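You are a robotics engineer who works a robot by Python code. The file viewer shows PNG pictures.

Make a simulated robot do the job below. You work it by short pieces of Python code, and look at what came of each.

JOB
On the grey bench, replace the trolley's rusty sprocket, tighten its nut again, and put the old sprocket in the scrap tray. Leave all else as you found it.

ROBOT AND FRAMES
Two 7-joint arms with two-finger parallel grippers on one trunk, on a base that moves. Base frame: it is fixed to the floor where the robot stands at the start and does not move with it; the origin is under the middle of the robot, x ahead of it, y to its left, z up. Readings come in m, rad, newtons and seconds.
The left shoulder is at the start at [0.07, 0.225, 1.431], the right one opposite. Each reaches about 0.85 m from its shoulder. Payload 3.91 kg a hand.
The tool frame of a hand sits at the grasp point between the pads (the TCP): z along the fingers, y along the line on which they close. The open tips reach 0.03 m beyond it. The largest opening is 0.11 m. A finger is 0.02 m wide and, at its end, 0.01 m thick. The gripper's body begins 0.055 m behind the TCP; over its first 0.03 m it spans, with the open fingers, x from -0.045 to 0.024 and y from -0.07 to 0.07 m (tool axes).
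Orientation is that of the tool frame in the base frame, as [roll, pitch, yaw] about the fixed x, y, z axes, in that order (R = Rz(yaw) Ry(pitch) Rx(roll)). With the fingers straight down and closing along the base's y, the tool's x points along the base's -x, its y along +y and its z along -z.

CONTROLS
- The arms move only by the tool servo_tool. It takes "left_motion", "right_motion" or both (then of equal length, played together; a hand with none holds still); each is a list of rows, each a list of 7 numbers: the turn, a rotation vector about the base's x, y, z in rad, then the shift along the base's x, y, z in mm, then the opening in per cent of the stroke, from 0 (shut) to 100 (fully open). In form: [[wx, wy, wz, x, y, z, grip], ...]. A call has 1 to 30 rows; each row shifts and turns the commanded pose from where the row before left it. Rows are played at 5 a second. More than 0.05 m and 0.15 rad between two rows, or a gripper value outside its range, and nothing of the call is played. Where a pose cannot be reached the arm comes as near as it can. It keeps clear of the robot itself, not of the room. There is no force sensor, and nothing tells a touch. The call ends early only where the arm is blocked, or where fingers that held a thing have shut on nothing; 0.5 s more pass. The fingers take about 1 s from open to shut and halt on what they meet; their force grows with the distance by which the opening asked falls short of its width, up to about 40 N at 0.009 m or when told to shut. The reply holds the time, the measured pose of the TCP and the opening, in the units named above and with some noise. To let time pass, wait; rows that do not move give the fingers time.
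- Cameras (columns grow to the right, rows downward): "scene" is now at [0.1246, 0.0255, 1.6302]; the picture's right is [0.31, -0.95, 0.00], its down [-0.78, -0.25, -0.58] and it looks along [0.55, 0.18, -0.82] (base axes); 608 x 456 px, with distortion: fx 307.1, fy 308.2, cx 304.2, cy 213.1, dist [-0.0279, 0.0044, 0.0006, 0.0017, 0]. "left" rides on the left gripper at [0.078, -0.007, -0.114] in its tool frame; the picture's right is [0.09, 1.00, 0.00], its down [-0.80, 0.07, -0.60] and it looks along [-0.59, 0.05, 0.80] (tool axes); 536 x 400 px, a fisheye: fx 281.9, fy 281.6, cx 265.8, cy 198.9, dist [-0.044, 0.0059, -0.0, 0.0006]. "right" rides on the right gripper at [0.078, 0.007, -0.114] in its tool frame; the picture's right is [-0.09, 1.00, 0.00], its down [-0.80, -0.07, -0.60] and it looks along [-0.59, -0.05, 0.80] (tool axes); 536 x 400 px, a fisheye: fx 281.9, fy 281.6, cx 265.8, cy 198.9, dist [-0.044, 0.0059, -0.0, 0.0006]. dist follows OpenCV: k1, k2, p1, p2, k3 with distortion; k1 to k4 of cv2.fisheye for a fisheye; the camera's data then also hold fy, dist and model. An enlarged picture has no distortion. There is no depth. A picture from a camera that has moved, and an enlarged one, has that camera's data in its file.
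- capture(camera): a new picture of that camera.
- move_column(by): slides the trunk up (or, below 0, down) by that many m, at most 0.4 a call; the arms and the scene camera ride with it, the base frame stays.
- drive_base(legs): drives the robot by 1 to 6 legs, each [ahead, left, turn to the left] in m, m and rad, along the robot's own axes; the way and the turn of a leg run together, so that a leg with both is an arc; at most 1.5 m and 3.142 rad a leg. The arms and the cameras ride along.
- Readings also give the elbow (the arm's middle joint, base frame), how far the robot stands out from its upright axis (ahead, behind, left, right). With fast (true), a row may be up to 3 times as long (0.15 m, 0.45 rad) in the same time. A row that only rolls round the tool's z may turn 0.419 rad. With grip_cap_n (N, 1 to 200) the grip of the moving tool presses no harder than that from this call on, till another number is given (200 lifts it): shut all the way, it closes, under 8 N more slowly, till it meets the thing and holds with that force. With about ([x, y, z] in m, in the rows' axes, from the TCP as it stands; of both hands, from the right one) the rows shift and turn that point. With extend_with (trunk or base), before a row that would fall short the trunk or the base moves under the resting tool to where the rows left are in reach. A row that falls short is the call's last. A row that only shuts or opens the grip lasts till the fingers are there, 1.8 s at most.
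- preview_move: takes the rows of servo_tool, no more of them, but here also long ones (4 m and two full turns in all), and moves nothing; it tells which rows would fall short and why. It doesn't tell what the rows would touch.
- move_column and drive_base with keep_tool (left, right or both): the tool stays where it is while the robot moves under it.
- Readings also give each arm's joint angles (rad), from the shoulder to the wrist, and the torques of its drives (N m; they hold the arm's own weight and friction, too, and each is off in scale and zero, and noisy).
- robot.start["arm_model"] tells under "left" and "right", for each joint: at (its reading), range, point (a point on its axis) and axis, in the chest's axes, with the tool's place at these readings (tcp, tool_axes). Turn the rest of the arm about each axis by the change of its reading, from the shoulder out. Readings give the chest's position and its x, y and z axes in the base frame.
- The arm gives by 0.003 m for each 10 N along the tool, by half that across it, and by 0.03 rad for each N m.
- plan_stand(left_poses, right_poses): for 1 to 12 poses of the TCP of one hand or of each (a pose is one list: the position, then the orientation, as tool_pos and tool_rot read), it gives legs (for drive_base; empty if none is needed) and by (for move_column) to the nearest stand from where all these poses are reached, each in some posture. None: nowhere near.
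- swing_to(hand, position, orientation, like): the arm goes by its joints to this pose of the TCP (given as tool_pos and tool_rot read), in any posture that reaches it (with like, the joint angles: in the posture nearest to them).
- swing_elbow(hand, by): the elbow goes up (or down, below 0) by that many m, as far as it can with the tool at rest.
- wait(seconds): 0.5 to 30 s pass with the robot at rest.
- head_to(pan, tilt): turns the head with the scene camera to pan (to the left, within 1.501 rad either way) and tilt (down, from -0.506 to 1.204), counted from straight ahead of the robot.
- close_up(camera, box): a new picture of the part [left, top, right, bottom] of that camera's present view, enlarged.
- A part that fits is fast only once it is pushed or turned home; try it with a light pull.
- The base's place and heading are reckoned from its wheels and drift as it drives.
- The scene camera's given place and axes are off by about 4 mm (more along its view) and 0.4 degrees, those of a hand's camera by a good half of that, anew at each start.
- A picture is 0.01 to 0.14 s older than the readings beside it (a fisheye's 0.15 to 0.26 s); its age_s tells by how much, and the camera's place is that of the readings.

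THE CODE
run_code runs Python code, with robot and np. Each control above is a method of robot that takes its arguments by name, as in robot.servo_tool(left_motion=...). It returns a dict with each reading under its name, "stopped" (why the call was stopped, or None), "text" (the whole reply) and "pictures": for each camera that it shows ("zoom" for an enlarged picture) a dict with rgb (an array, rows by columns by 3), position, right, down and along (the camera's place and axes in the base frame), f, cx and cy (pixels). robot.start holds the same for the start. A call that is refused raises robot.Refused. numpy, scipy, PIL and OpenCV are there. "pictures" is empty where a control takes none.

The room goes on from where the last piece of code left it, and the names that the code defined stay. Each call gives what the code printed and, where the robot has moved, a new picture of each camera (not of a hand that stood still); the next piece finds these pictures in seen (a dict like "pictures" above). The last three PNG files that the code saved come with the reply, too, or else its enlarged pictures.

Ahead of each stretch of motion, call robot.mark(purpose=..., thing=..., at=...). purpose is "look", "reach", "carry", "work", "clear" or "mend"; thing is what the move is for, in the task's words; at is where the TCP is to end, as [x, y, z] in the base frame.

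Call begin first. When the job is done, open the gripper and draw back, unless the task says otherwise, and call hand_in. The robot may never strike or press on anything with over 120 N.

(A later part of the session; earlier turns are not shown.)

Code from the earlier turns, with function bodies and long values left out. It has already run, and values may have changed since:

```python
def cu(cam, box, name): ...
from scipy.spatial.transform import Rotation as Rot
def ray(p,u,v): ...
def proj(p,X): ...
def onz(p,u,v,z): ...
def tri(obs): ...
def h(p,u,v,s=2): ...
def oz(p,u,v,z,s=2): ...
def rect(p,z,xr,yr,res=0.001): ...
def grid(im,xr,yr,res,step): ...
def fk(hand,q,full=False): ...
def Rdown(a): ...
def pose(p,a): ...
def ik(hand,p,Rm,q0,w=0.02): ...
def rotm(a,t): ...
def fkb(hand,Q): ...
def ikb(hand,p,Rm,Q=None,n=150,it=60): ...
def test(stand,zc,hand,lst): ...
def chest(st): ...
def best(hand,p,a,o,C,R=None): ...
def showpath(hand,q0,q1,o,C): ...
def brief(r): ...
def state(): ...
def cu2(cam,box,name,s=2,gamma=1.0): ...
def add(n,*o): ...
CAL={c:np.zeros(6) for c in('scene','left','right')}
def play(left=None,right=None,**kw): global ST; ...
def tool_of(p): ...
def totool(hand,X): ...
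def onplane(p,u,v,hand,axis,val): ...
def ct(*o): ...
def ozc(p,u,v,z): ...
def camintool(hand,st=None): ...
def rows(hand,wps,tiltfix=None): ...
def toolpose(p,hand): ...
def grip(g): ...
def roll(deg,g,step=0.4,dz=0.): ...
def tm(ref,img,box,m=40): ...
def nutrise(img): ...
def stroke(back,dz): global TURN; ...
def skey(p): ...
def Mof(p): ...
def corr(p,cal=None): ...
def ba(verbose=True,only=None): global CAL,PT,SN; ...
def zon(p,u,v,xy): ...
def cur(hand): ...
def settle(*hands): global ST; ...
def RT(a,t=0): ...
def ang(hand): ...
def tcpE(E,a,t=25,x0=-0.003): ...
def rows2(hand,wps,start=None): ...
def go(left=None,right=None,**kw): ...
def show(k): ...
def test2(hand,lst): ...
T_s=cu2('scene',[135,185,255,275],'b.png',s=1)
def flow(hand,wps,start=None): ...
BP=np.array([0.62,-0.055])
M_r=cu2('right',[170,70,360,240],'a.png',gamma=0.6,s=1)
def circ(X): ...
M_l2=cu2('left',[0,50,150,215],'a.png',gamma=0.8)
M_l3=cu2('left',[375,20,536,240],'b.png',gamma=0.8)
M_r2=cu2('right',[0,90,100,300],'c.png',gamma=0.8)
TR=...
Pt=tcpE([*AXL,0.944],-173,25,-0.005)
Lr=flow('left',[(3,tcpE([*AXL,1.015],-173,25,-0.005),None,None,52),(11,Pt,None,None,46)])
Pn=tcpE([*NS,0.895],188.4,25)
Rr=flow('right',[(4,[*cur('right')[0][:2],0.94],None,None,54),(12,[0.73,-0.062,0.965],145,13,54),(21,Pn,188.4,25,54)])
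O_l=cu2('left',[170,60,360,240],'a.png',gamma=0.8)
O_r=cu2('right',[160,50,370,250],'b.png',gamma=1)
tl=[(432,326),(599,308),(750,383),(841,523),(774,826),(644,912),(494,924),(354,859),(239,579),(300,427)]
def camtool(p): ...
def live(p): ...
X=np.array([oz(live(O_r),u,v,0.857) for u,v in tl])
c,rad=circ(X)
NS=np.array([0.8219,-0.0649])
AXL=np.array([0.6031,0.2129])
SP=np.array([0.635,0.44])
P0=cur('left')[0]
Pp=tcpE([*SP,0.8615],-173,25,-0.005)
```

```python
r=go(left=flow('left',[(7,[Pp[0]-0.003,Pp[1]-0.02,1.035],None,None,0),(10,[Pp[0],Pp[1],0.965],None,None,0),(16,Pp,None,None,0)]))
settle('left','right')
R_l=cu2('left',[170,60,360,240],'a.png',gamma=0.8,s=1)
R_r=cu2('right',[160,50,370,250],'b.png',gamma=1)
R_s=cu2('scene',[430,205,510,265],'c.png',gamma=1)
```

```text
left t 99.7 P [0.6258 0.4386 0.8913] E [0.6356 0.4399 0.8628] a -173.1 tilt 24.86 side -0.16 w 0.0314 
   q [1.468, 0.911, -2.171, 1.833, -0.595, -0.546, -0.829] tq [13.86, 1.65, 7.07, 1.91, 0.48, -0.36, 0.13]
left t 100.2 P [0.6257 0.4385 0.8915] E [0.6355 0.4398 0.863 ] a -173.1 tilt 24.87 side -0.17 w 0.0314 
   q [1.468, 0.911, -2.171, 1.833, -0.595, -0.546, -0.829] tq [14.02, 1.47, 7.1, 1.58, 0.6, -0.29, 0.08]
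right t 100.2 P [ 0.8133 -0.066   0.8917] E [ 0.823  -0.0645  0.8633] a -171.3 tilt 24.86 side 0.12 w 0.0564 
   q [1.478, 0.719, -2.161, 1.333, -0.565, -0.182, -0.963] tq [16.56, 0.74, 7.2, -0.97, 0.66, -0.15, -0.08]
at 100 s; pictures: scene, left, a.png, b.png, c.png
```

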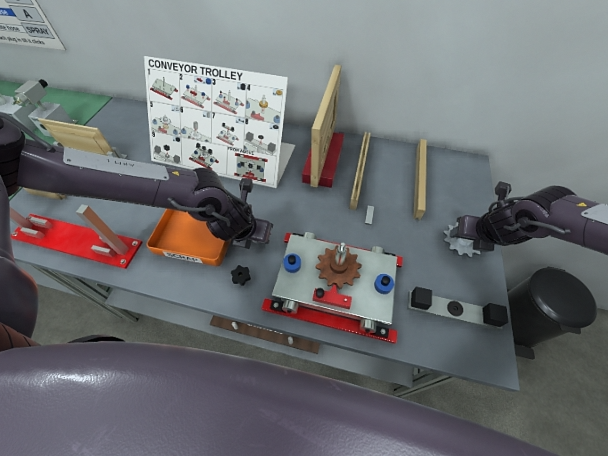

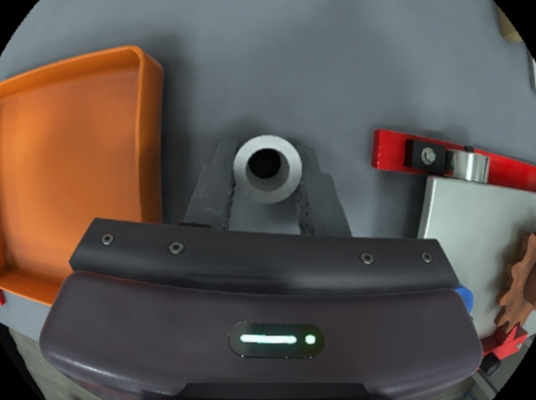

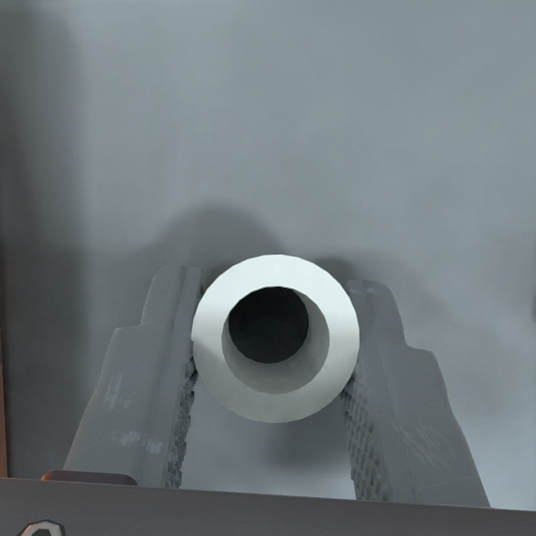

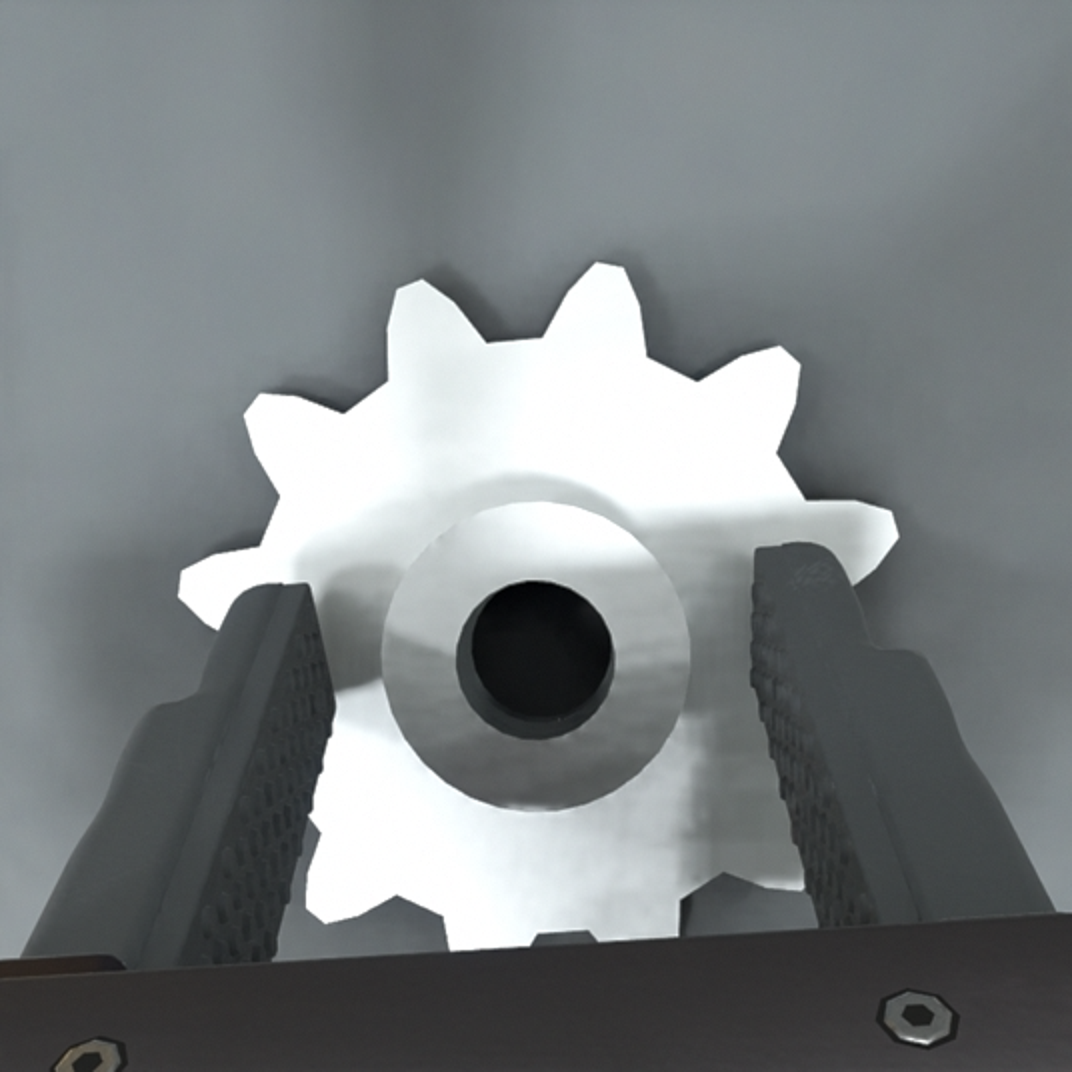

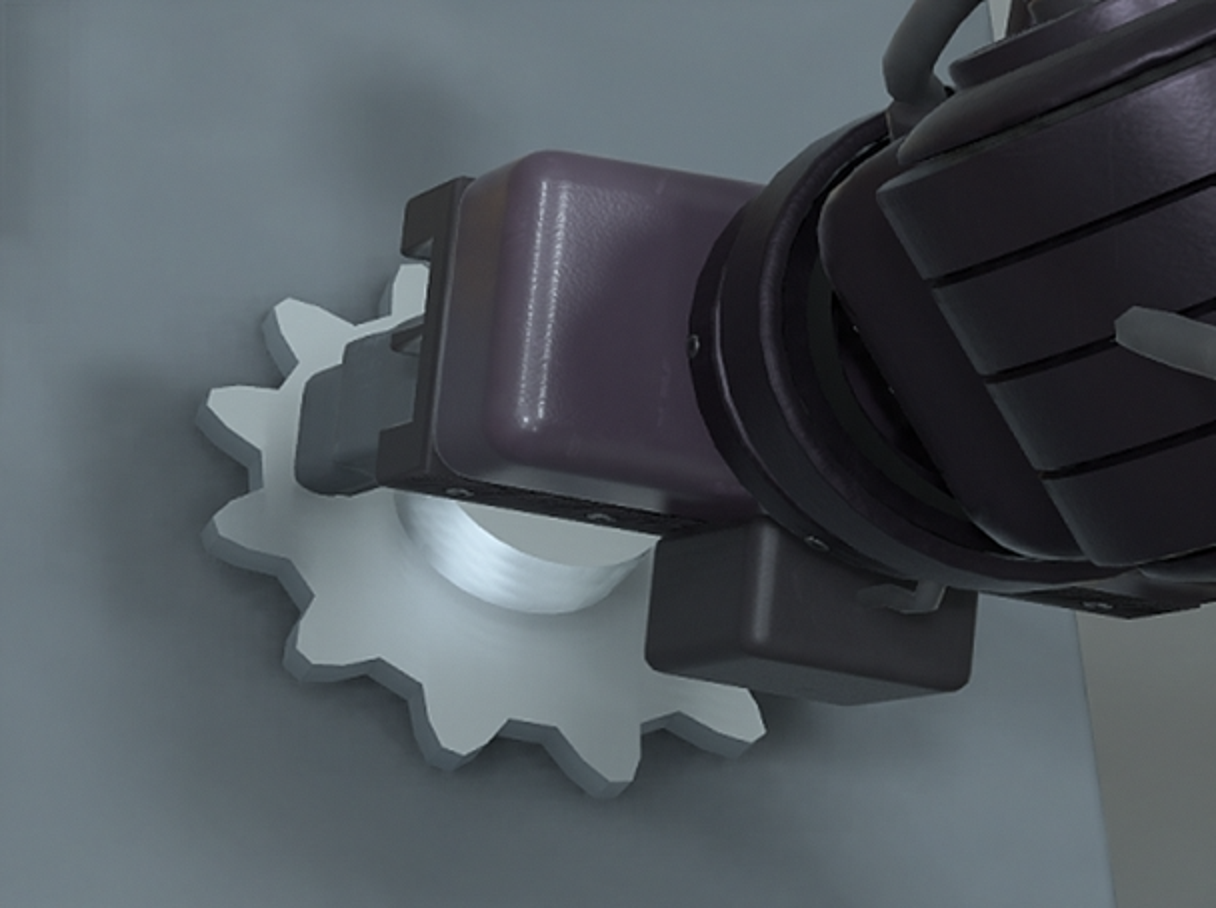

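```python
tl=[(409,284),(611,264),(791,354),(895,523),(316,915),(179,583),(251,403)]
for z in (0.856,0.857,0.858):
    X=np.array([oz(live(R_r),u,v,z) for u,v in tl]); c,rad=circ(X);print(z,c,rad,np.round(np.degrees(np.arctan2(X[:,1]-c[1],X[:,0]-c[0]))%30,1))
print(oz(live(R_r),536,659,0.872))
robot.mark(purpose='clear', thing='spacer', at=list(Pp+[0,0,0.07]))
r=play(left=[[0,0,0,0,0,-0.8,0],[0,0,0,0,0,0,50]])
SP_PARK=cur('left'); SP_PARK_IMG=cu2('left',[170,60,360,240],'a.png',gamma=0.8,s=1)
P0=cur('left')[0]; Ph=tcpE([*AXL,0.9215],-173,25)
robot.mark(purpose='reach', thing='rusty sprocket', at=list(Ph))
r=go(left=flow('left',[(4,P0+[0,0,0.075],None,None,50),(7,[P0[0]-0.004,P0[1]-0.03,1.045],None,None,52),(13,[Ph[0]+0.001,Ph[1]+0.006,1.065],None,None,54),(15,[Ph[0],Ph[1],1.045],None,None,54),(20,Ph+[0,0,0.02],None,None,52)]))
settle('left')
U_l=cu2('left',[170,60,360,240],'b.png',gamma=0.8)
```

```text
0.856 [ 0.8223 -0.0648] 0.052413328129408236 [23.9 23.6 23.6 23.7 23.9 23.8 23.8]
0.857 [ 0.8224 -0.0648] 0.052110198713995075 [23.9 23.6 23.6 23.7 23.9 23.8 23.8]
0.858 [ 0.8224 -0.0649] 0.05180706929858834 [23.9 23.6 23.6 23.7 23.9 23.8 23.8]
[ 0.8224 -0.0649  0.872 ]
left t 101.1 P [0.6256 0.4378 0.8907] E [0.6354 0.4391 0.8622] a -173.1 tilt 24.85 side -0.19 w 0.0549 
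   q [1.466, 0.909, -2.171, 1.829, -0.595, -0.545, -0.829] tq [13.81, 1.62, 6.62, 1.63, 0.54, -0.28, 0.1]
left t 106.1 P [0.5937 0.2124 0.9696] E [0.6035 0.2136 0.9411] a -173.2 tilt 24.93 side -0.08 w 0.058 
   q [1.716, 0.152, -2.145, 1.929, -1.077, -0.482, 0.169] tq [14.72, 2.14, 6.79, 0.73, -0.09, -0.45, 0.07]
left t 106.6 P [0.5936 0.2124 0.9696] E [0.6035 0.2136 0.9411] a -173.2 tilt 24.93 side -0.08 w 0.058 
   q [1.716, 0.154, -2.145, 1.929, -1.077, -0.482, 0.169] tq [14.81, 1.69, 6.85, 0.04, -0.2, -0.44, 0.09]
at 107 s; pictures: scene, left, a.png, b.png
```

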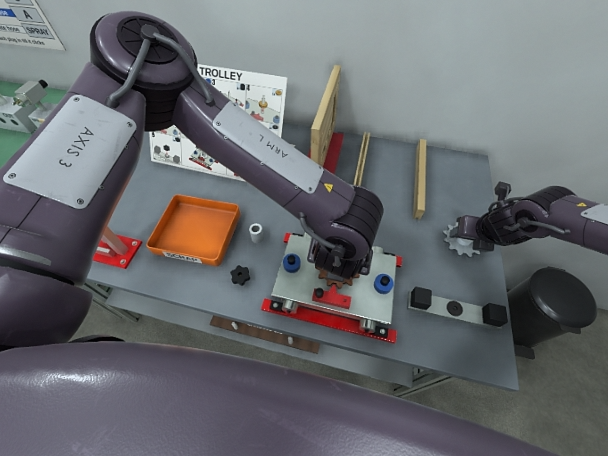

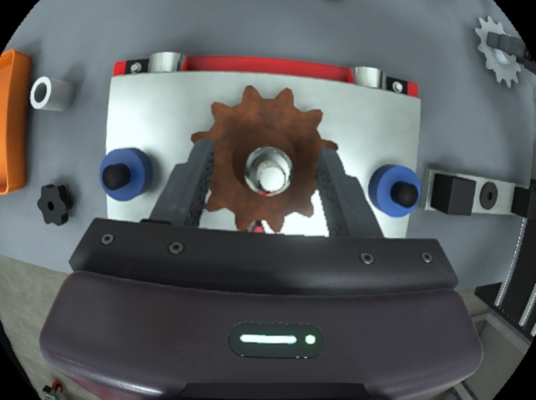

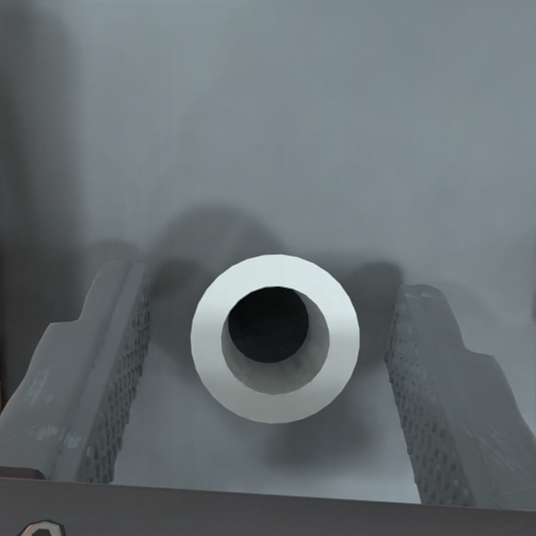

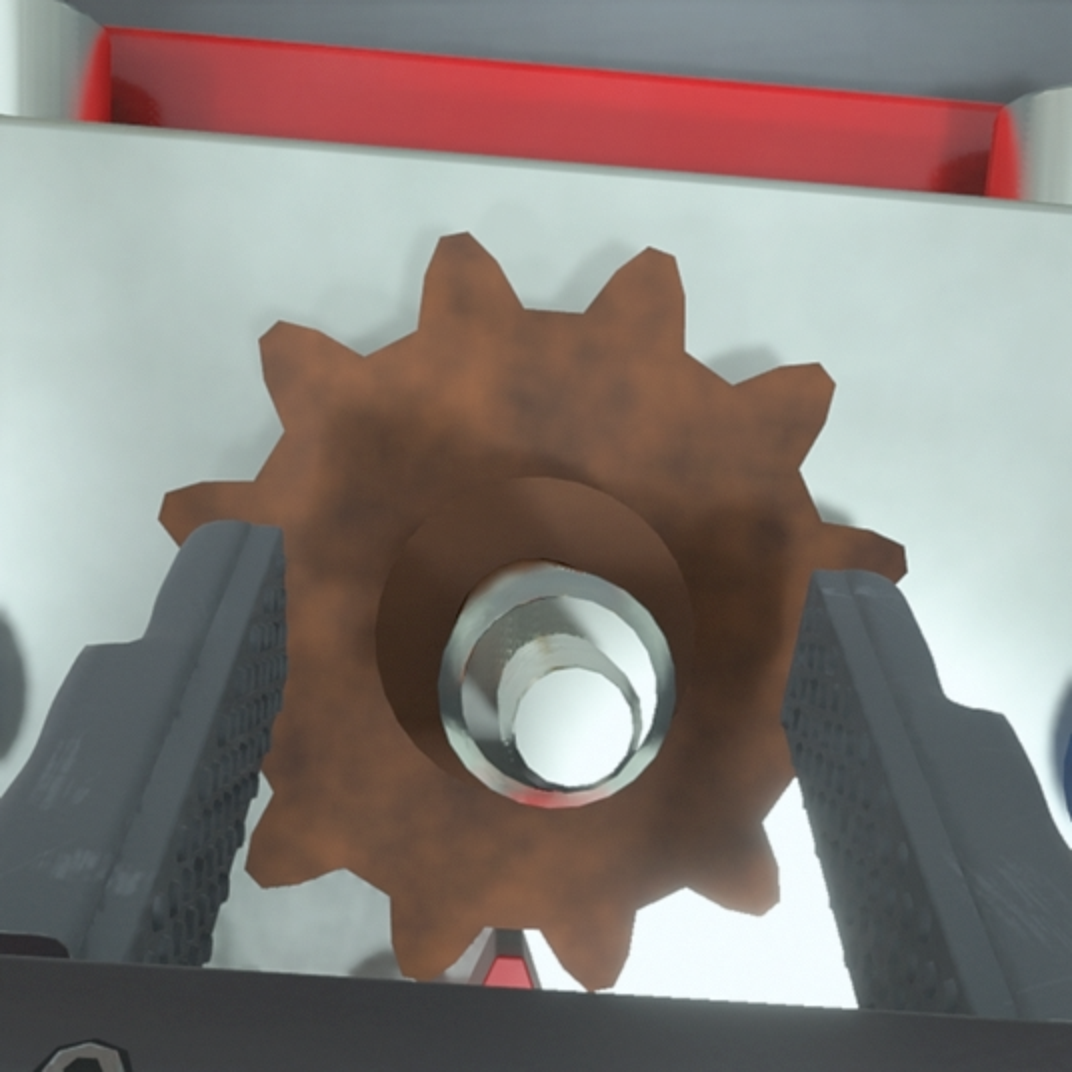

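```python
print(oz(live(U_l),572,726,1.0128))
Lr=flow('left',[(5,tcpE([0.6033,0.2131,0.9217],-173,25),None,None,46)])+grip(0)
Rr=[[0,0,0,-0.1,-0.08,-0.25,50-0.8*(i+1)] for i in range(5)]+grip(0)
r=go(left=Lr,right=Rr)
settle('left','right')
OLD_ON=cur('left'); V_l=cu2('left',[170,60,360,240],'a.png',gamma=0.8,s=1)
V_r=cu2('right',[160,50,370,250],'b.png',gamma=1,s=1)
```

```text
[0.6035 0.2137 1.0128]
left t 109.0 P [0.5937 0.2119 0.9501] E [0.6034 0.2132 0.9216] a -173.2 tilt 24.73 side -0.20 w 0.0393 
   q [1.676, 0.131, -2.183, 1.885, -1.031, -0.508, 0.147] tq [15.47, 1.89, 7.12, 0.54, 0.06, -0.5, 0.11]
right t 109.0 P [ 0.8116 -0.066   0.8892] E [ 0.8212 -0.0646  0.8606] a -171.7 tilt 24.64 side -0.01 w 0.0395 
   q [1.47, 0.714, -2.159, 1.326, -0.564, -0.185, -0.956] tq [16.45, 0.24, 6.91, -0.82, 0.62, -0.53, -0.02]
left t 109.5 P [0.5936 0.2119 0.9501] E [0.6034 0.2132 0.9216] a -173.2 tilt 24.71 side -0.21 w 0.0393 
   q [1.676, 0.131, -2.183, 1.885, -1.031, -0.506, 0.147] tq [15.95, 1.79, 6.82, 0.35, -0.1, -0.47, 0.13]
right t 109.5 P [ 0.8114 -0.066   0.889 ] E [ 0.8211 -0.0646  0.8605] a -171.7 tilt 24.64 side -0.02 w 0.0395 
   q [1.47, 0.714, -2.159, 1.326, -0.564, -0.185, -0.956] tq [16.62, 0.31, 7.13, -0.99, 0.52, -0.19, -0.07]
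at 110 s; pictures: scene, right, left, a.png, b.png
```

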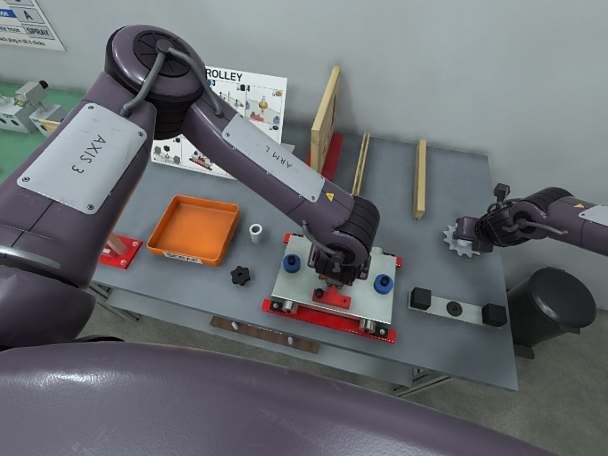

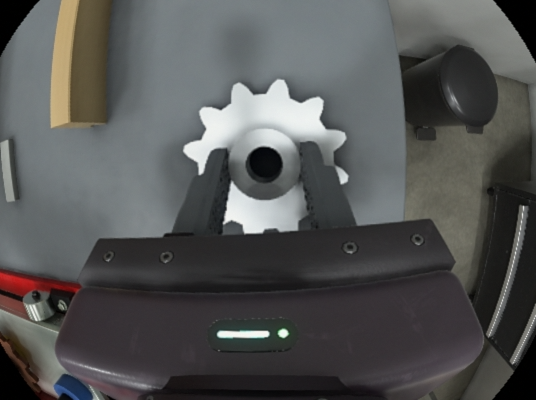

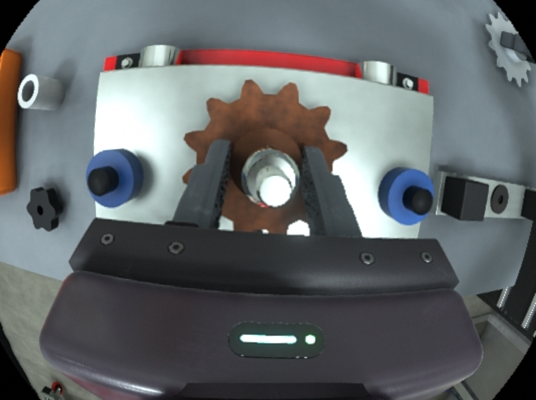

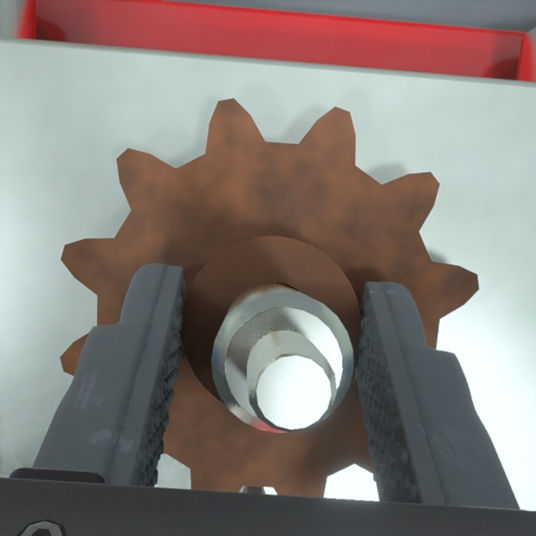

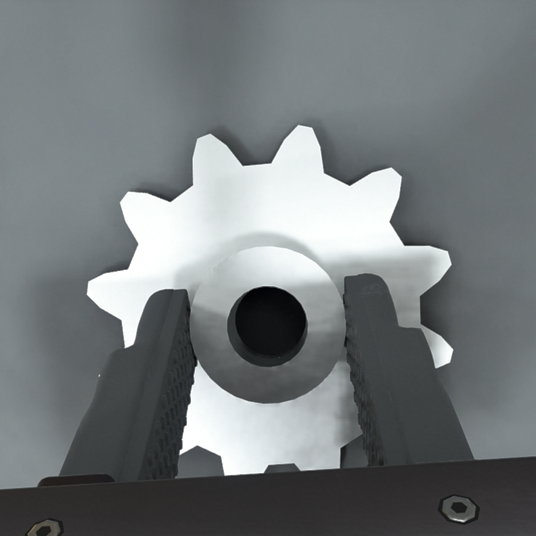

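```python
NEW_BENCH=cur('right')
P0=cur('left')[0]; TC=np.array([0.592,0.589]); Ptray=tcpE([*TC,0.8645],-173,25)
robot.mark(purpose='carry', thing='rusty sprocket', at=list(Ptray))
r=go(left=flow('left',[(5,P0+[0,0,0.02],None,None,0),(15,P0+[0,0,0.118],None,None,0)]))
W_l=cu2('left',[170,60,360,240],'a.png',gamma=0.8,s=1)
W_s=cu2('scene',[290,220,390,295],'c.png',gamma=0.8,s=1)
```

```text
left t 112.8 P [0.5947 0.2119 1.0697] E [0.6046 0.2131 1.0412] a -173.3 tilt 24.94 side -0.15 w 0.0393 
   q [1.92, 0.223, -1.977, 2.066, -1.232, -0.279, 0.243] tq [16.01, 3.25, 7.82, -1.98, -0.42, -0.75, 0.04]
at 113 s; pictures: scene, left, a.png, c.png
```

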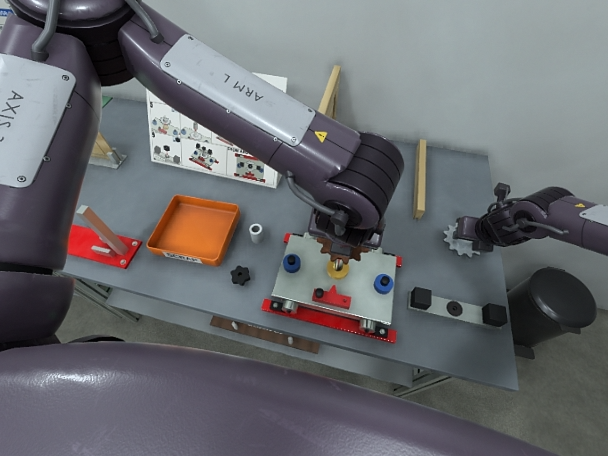

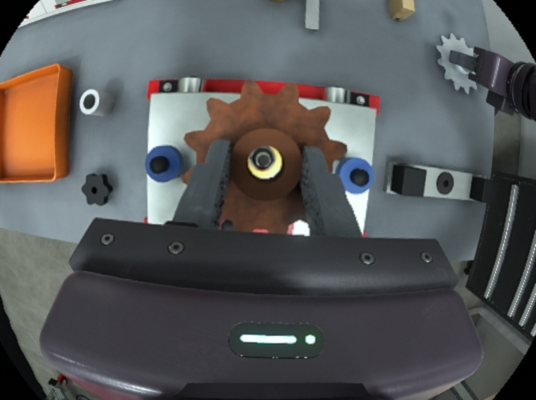

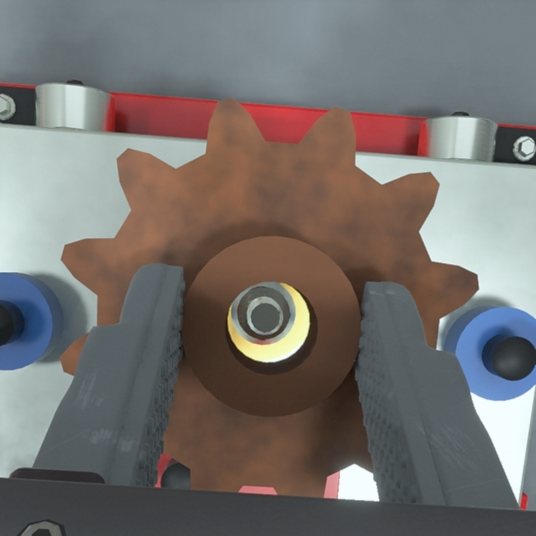

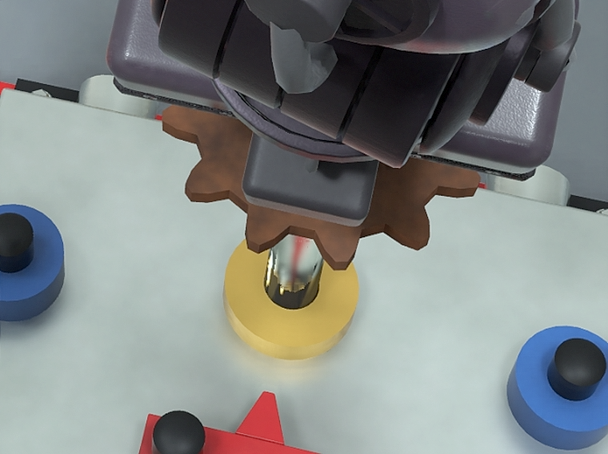

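```python
Ptray=tcpE([0.592,0.584,0.8638],-173,25)
Lr=flow('left',[(9,[Ptray[0],Ptray[1]-0.02,1.03],None,None,0),(12,[Ptray[0],Ptray[1],0.975],None,None,0),(19,Ptray,None,None,0)])
P0=cur('right')[0]; Pn=tcpE([0.603,0.213,1.034],187.1,25)
Rr=flow('right',[(4,P0+[0,0,0.06],None,None,0),(8,[0.775,-0.015,1.055],None,None,0),(16,Pn+[0.004,-0.006,0.012],187.1,None,0),(19,Pn,187.1,None,0)])
print(robot.preview_move(left_motion=Lr,right_motion=Rr)['text'])
robot.mark(purpose='carry', thing='rusty sprocket', at=list(Ptray))
r=go(left=Lr,right=Rr)
settle('left','right')
X_r=cu2('right',[160,50,370,250],'a.png',gamma=1)
X_r2=cu2('right',[222,120,312,210],'b.png',gamma=1)
```

```text
Traceback (most recent call last):
  File "code53", line 2, in <module>
    Lr=flow('left',[(9,[Ptray[0],Ptray[1]-0.02,1.03],None,None,0),(12,[Ptray[0],Ptray[1],0.975],None,None,0),(19,Ptray,None,None,0)])
  File "code44", line 12, in flow
    assert mw<0.15 and mp<50,(hand,mw,mp)
           ^^^^^^^^^^^^^^^^^
AssertionError: ('left', np.float64(0.0), np.float64(55.962397601475764))
at 113 s; pictures: none, as the robot has not moved
```

```python
Lr=flow('left',[(11,[Ptray[0],Ptray[1]-0.02,1.03],None,None,0),(14,[Ptray[0],Ptray[1],0.975],None,None,0),(21,Ptray,None,None,0)])
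P0=cur('right')[0]; Pn=tcpE([0.603,0.213,1.034],187.1,25)
Rr=flow('right',[(5,P0+[0,0,0.06],None,None,0),(9,[0.775,-0.015,1.055],None,None,0),(18,Pn+[0.004,-0.006,0.012],187.1,None,0),(21,Pn,187.1,None,0)])
pv=robot.preview_move(left_motion=Lr,right_motion=Rr)['text'];print(pv); assert 'every row' in pv
robot.mark(purpose='carry', thing='rusty sprocket', at=list(Ptray))
r=go(left=Lr,right=Rr)
settle('left','right')
X_r=cu2('right',[160,50,370,250],'a.png',gamma=1)
X_r2=cu2('right',[222,120,312,210],'b.png',gamma=1)
```

```text
every row is in reach
left t 118.0 P [0.5812 0.5841 0.8941] E [0.5912 0.5854 0.8657] a -173.1 tilt 25.22 side -0.15 w 0.0393 
   q [1.428, 1.335, -2.138, 1.806, -0.456, -0.346, -1.271] tq [9.26, 2.82, 5.98, 1.16, 0.76, 0.1, 0.05]
right t 118.0 P [0.5941 0.2115 1.0627] E [0.6038 0.2126 1.0342] a -172.8 tilt 24.65 side 0.23 w 0.0395 
   q [1.936, 0.084, -1.997, 1.967, -1.194, -0.227, 0.278] tq [15.21, 2.38, 8.04, -2.06, -0.29, -0.75, -0.12]
left t 118.5 P [0.5812 0.5842 0.8942] E [0.5912 0.5855 0.8658] a -173.1 tilt 25.22 side -0.16 w 0.0393 
   q [1.428, 1.335, -2.138, 1.806, -0.456, -0.346, -1.271] tq [8.94, 2.64, 5.72, 1.44, 0.64, -0.11, 0.11]
right t 118.5 P [0.594  0.2118 1.0627] E [0.6038 0.2129 1.0342] a -172.8 tilt 24.65 side 0.23 w 0.0395 
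   q [1.937, 0.084, -1.997, 1.967, -1.194, -0.225, 0.278] tq [15.1, 1.99, 8.19, -2.11, -0.39, -0.71, -0.11]
at 119 s; pictures: scene, right, left, a.png, b.png
```

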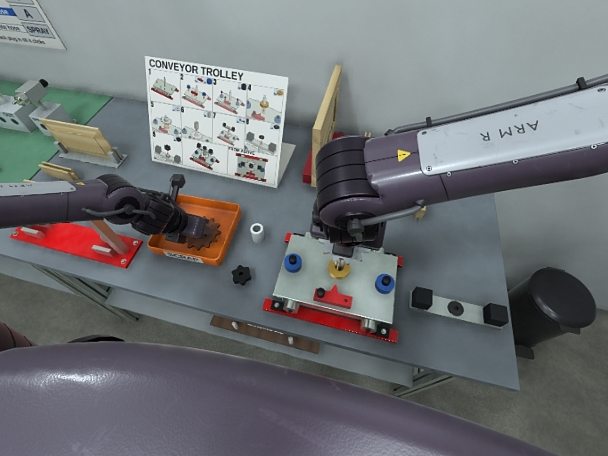

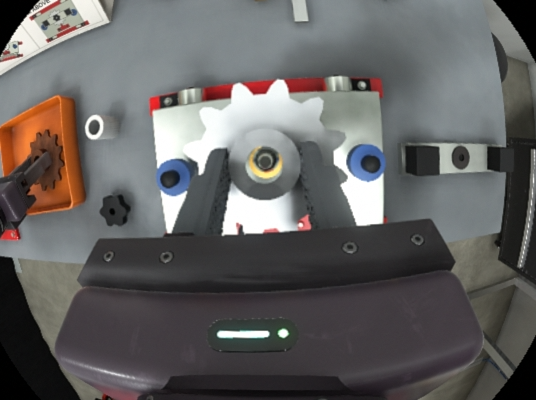

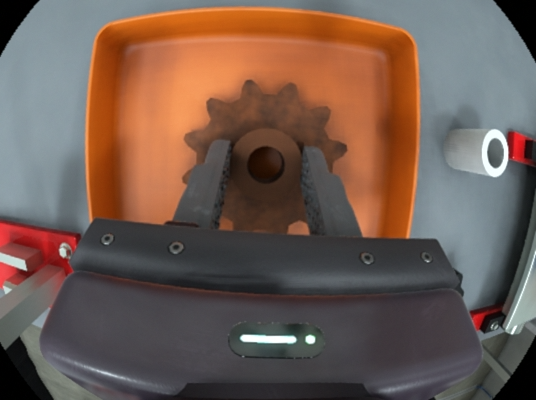

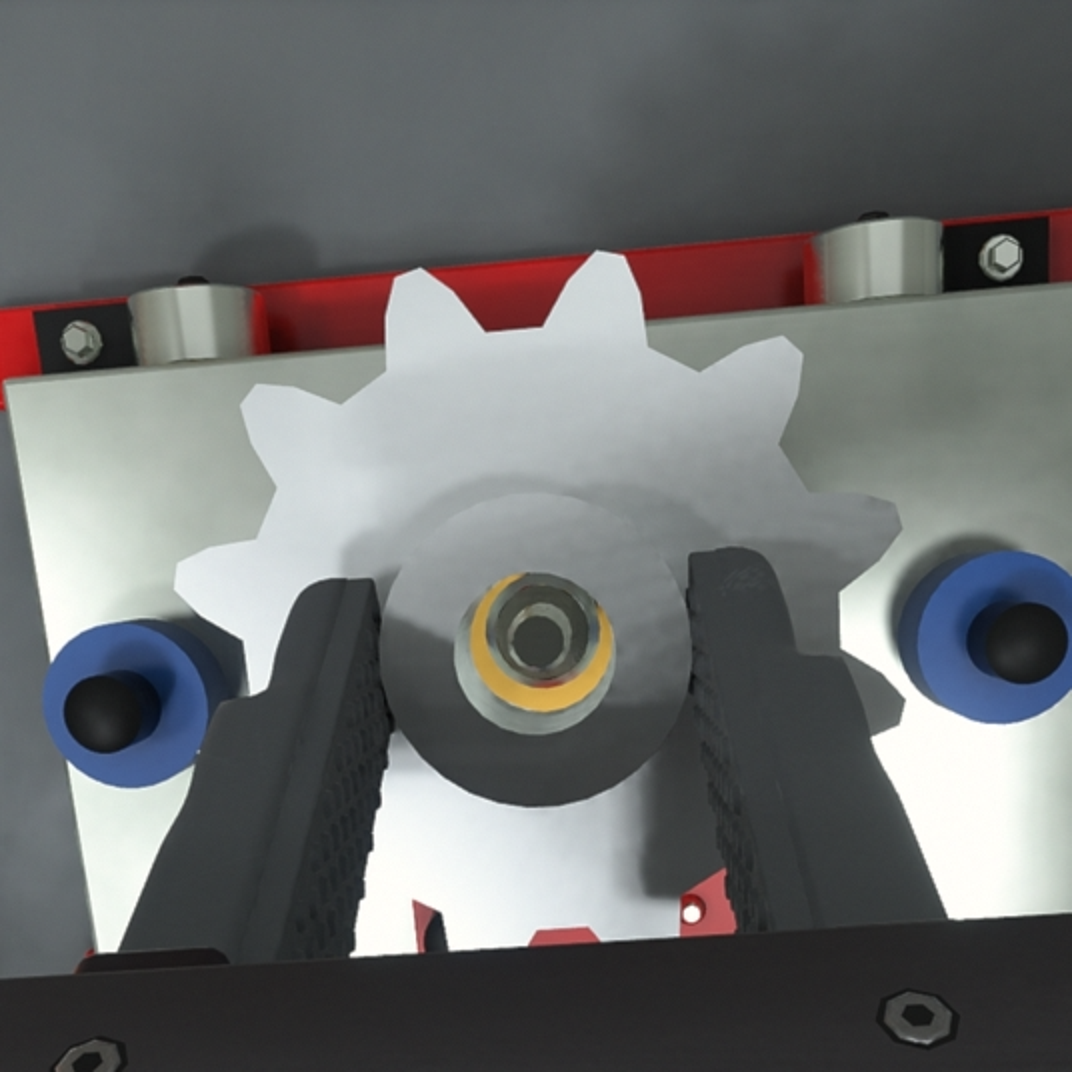

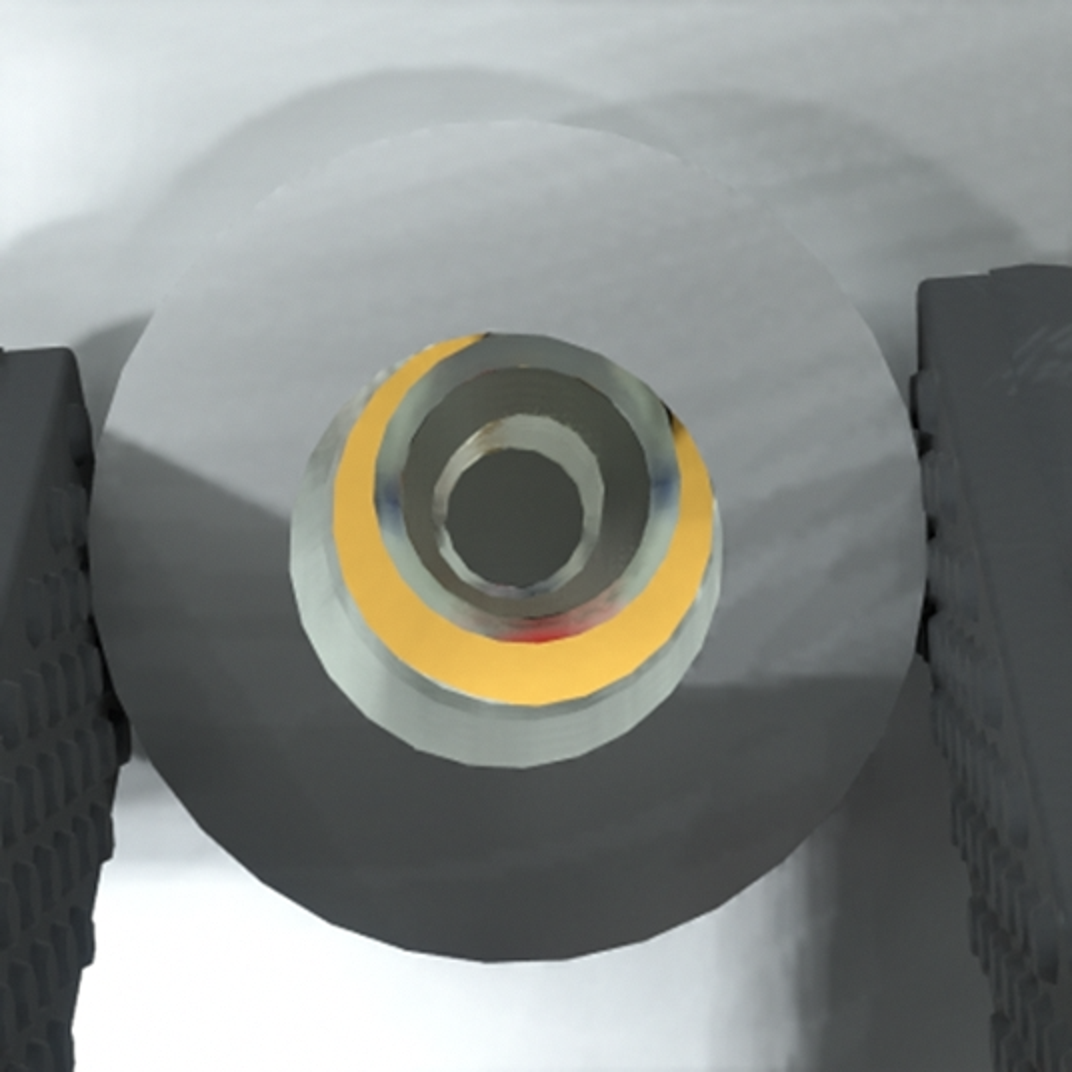

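```python
def Eof(k):
    P,R=cur(k); return P+R.apply([-0.003,0,0.03])
q=live(X_r2); zt=Eof('right')[2]+0.0115
st_=oz(q,514,518,1.0127); sh=oz(q,526,493,0.989); bo=oz(q,506,551,zt); bb=oz(q,523,515,zt-0.022)
print('stud',st_,'shoulder',sh,'bore top',bo,'bore bottom',bb)
q=live(X_r); tl=[(407,273),(611,252),(793,345),(899,515),(903,712),(176,575),(248,393)]
X=np.array([oz(q,u,v,zt-0.0155) for u,v in tl]); c,rad=circ(X);print(c,rad,np.round(np.degrees(np.arctan2(X[:,1]-c[1],X[:,0]-c[0]))%30,1))
b1,b2=oz(q,76,342,0.876),oz(q,1005,255,0.876); print('trolley',np.degrees(np.arctan2(*(b1-b2)[[1,0]])))
b1,b2=oz(camtool(W_l),0,0,0.1,1),0
print('pin dir now',np.degrees(np.arctan2(*(oz(q,691,914,0.9203)-st_)[[1,0]])),'before',np.degrees(np.arctan2(*(PT['pin']-PT['stud'])[[1,0]])))
```

```text
stud [0.6029 0.2134 1.0127] shoulder [0.6027 0.2134 0.989 ] bore top [0.604  0.2127 1.0457] bore bottom [0.604  0.2126 1.0237]
[0.6041 0.2125] 0.05192066021975586 [22.4 22.2 22.2 22.3 22.1 22.1 22.1]
trolley 97.2154740118814
pin dir now -152.50210607754732 before -152.39572449901024
at 119 s; pictures: none, as the robot has not moved
```

```python
robot.mark(purpose='clear', thing='rusty sprocket', at=list(Ptray+[0,0,0.07]))
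r=play(left=[[0,0,0,0,0,1.5,0],[0,0,0,0,0,0,52]])
P0=cur('left')[0]; Ps=SP_PARK[0]+[0,0.0003,0.0005]
Lr=flow('left',[(4,P0+[0,0,0.055],None,None,52),(7,[0.603,0.512,0.965],None,None,52),(10,Ps+[0,0.002,0.058],None,None,52),(15,Ps,None,None,48)])
P0=cur('right')[0]
Rr=flow('right',[(3,P0+[-0.0012,0.0008,-0.004],187.2,None,0),(10,P0+[-0.0012,0.0008,-0.029],None,None,0)])
robot.mark(purpose='carry', thing='new sprocket', at=list(tcpE([0.603,0.213,0.921],187.2,25)))
r=go(left=Lr,right=Rr)
settle('left','right')
Y_r=cu2('right',[222,120,312,210],'a.png',gamma=1)
Y_l=cu2('left',[170,60,360,240],'b.png',gamma=0.8,s=1)
```

```text
left t 120.3 P [0.5807 0.5827 0.8933] E [0.5907 0.584  0.8648] a -173.1 tilt 25.18 side -0.09 w 0.0576 
   q [1.424, 1.333, -2.14, 1.81, -0.452, -0.351, -1.269] tq [9.82, 2.6, 7.15, 1.59, 0.86, -0.26, 0.12]
left t 123.7 P [0.6255 0.4383 0.8913] E [0.6353 0.4396 0.8628] a -173.1 tilt 24.88 side -0.20 w 0.0546 
   q [1.374, 0.946, -2.049, 1.827, -0.627, -0.574, -0.885] tq [13.07, 2.93, 6.82, 1.84, 0.58, -0.17, 0.06]
right t 123.7 P [0.5939 0.2125 1.0345] E [0.6036 0.2136 1.006 ] a -172.8 tilt 24.66 side 0.24 w 0.0395 
   q [1.876, 0.052, -2.044, 1.936, -1.162, -0.288, 0.276] tq [14.98, 2.42, 8.28, -1.79, -0.35, -0.66, -0.14]
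left t 124.2 P [0.6255 0.4383 0.8912] E [0.6353 0.4396 0.8627] a -173.1 tilt 24.87 side -0.16 w 0.0546 
   q [1.372, 0.944, -2.049, 1.826, -0.627, -0.572, -0.885] tq [13.06, 1.91, 7.26, 1.78, 0.49, -0.22, 0.15]
right t 124.2 P [0.5937 0.2127 1.0344] E [0.6035 0.2138 1.0059] a -172.8 tilt 24.65 side 0.23 w 0.0395 
   q [1.876, 0.052, -2.044, 1.936, -1.162, -0.288, 0.276] tq [14.66, 2.17, 8.12, -1.69, -0.35, -0.71, -0.09]
at 124 s; pictures: scene, right, left, a.png, b.png
```

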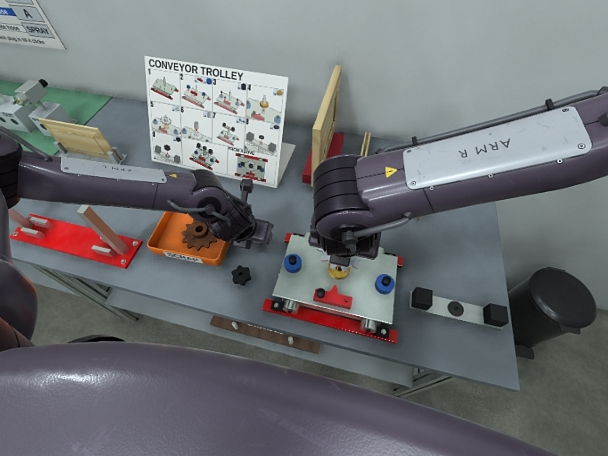

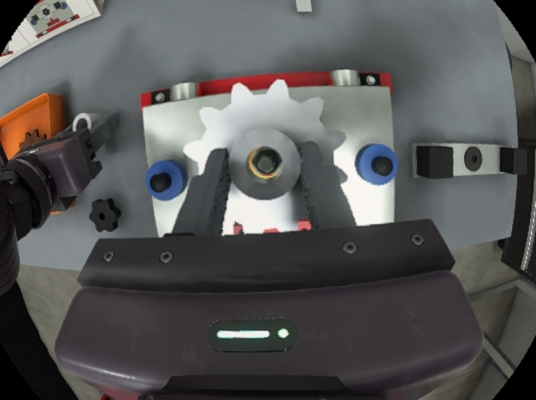

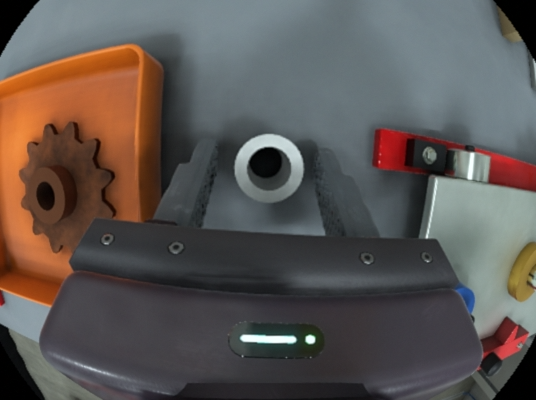

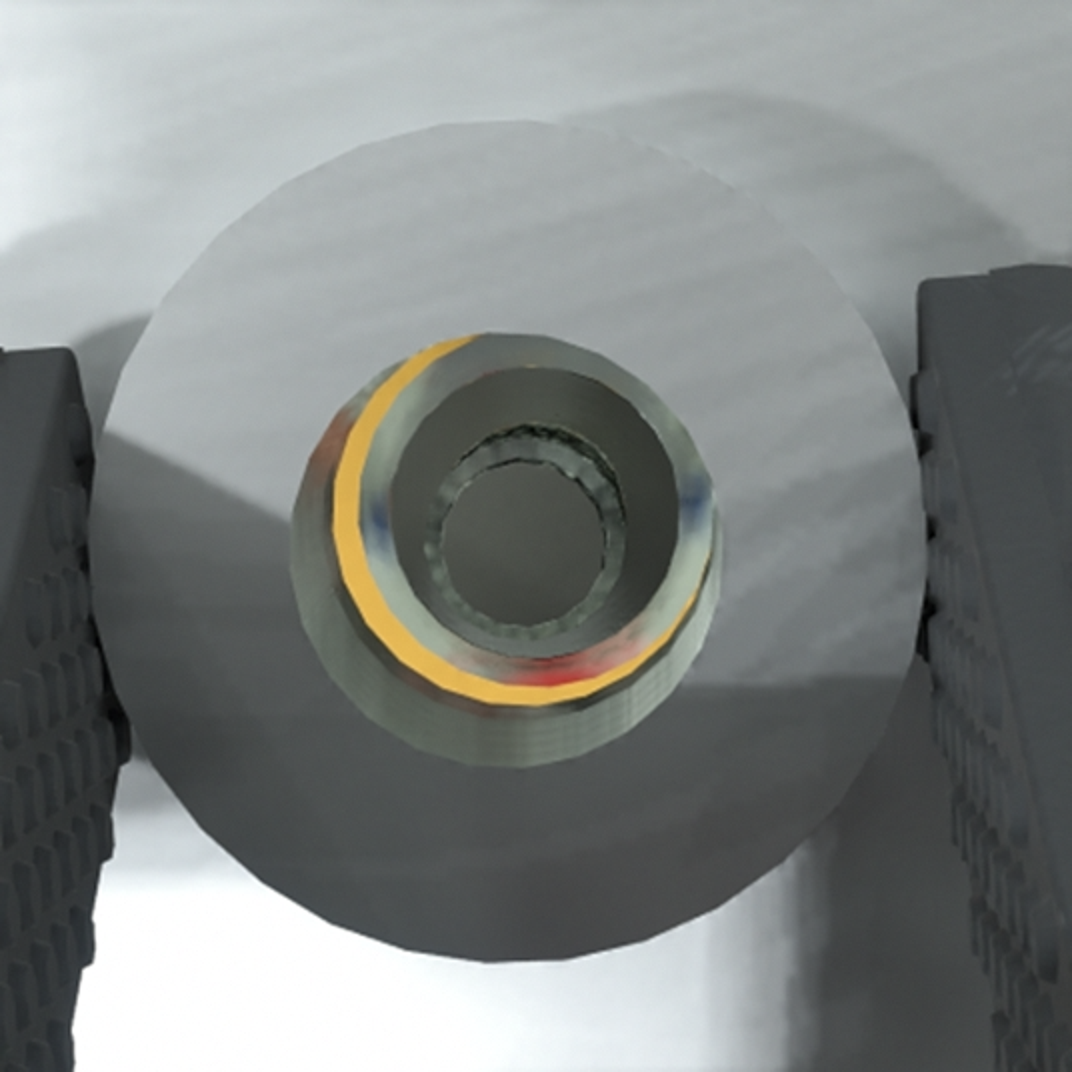

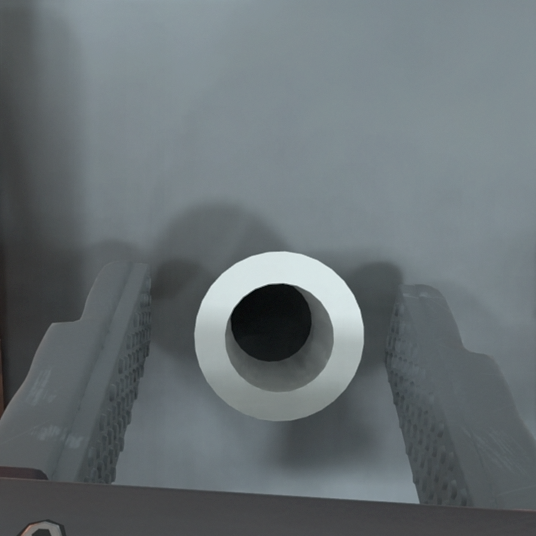

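```python
q=live(Y_r); zt=Eof('right')[2]+0.0115
st_=oz(q,522,543,1.0127); sh=oz(q,534,512,0.990); bb=oz(q,523,515,zt-0.022)
print(st_,sh,bb); dxy=(st_+sh)[:2]/2-bb[:2]; print(dxy); assert np.linalg.norm(dxy)<0.002
P0=cur('right')[0]
Rr=flow('right',[(2,P0+[*dxy,-0.003],None,None,0),(7,P0+[*dxy,-0.019],None,None,0),(14,P0+[*dxy,-0.073],None,None,0)])
Lr=[[0,0,0,0.25,-0.35,-0.2,44],[0,0,0,0.25,-0.35,-0.2,40]]
r=go(right=Rr,left=Lr)
settle('right')
Z_r=cu2('right',[160,50,370,250],'a.png',gamma=1)
Z_s=cu2('scene',[295,255,375,315],'b.png',gamma=0.8)
```

```text
[0.6037 0.2129 1.0127] [0.6035 0.213  0.99  ] [0.6037 0.2134 0.9954]
[-0.0001 -0.0005]
left t 127.3 P [0.626  0.4378 0.8897] E [0.6358 0.439  0.8612] a -173.0 tilt 24.77 side -0.11 w 0.0434 
   q [1.37, 0.941, -2.047, 1.822, -0.625, -0.571, -0.885] tq [13.42, 1.94, 7.25, 1.9, 0.56, -0.26, 0.14]
right t 127.3 P [0.593  0.2132 0.9603] E [0.6028 0.2142 0.9318] a -172.8 tilt 24.68 side 0.32 w 0.0395 
   q [1.726, -0.014, -2.176, 1.82, -1.047, -0.414, 0.23] tq [15.2, 1.2, 8.06, -0.55, -0.09, -0.73, -0.14]
right t 127.8 P [0.5929 0.2132 0.9602] E [0.6027 0.2143 0.9317] a -172.8 tilt 24.70 side 0.31 w 0.0395 
   q [1.726, -0.012, -2.176, 1.82, -1.045, -0.414, 0.23] tq [15.56, 1.3, 8.22, -0.45, -0.17, -0.74, -0.09]
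at 128 s; pictures: scene, right, left, a.png, b.png
```

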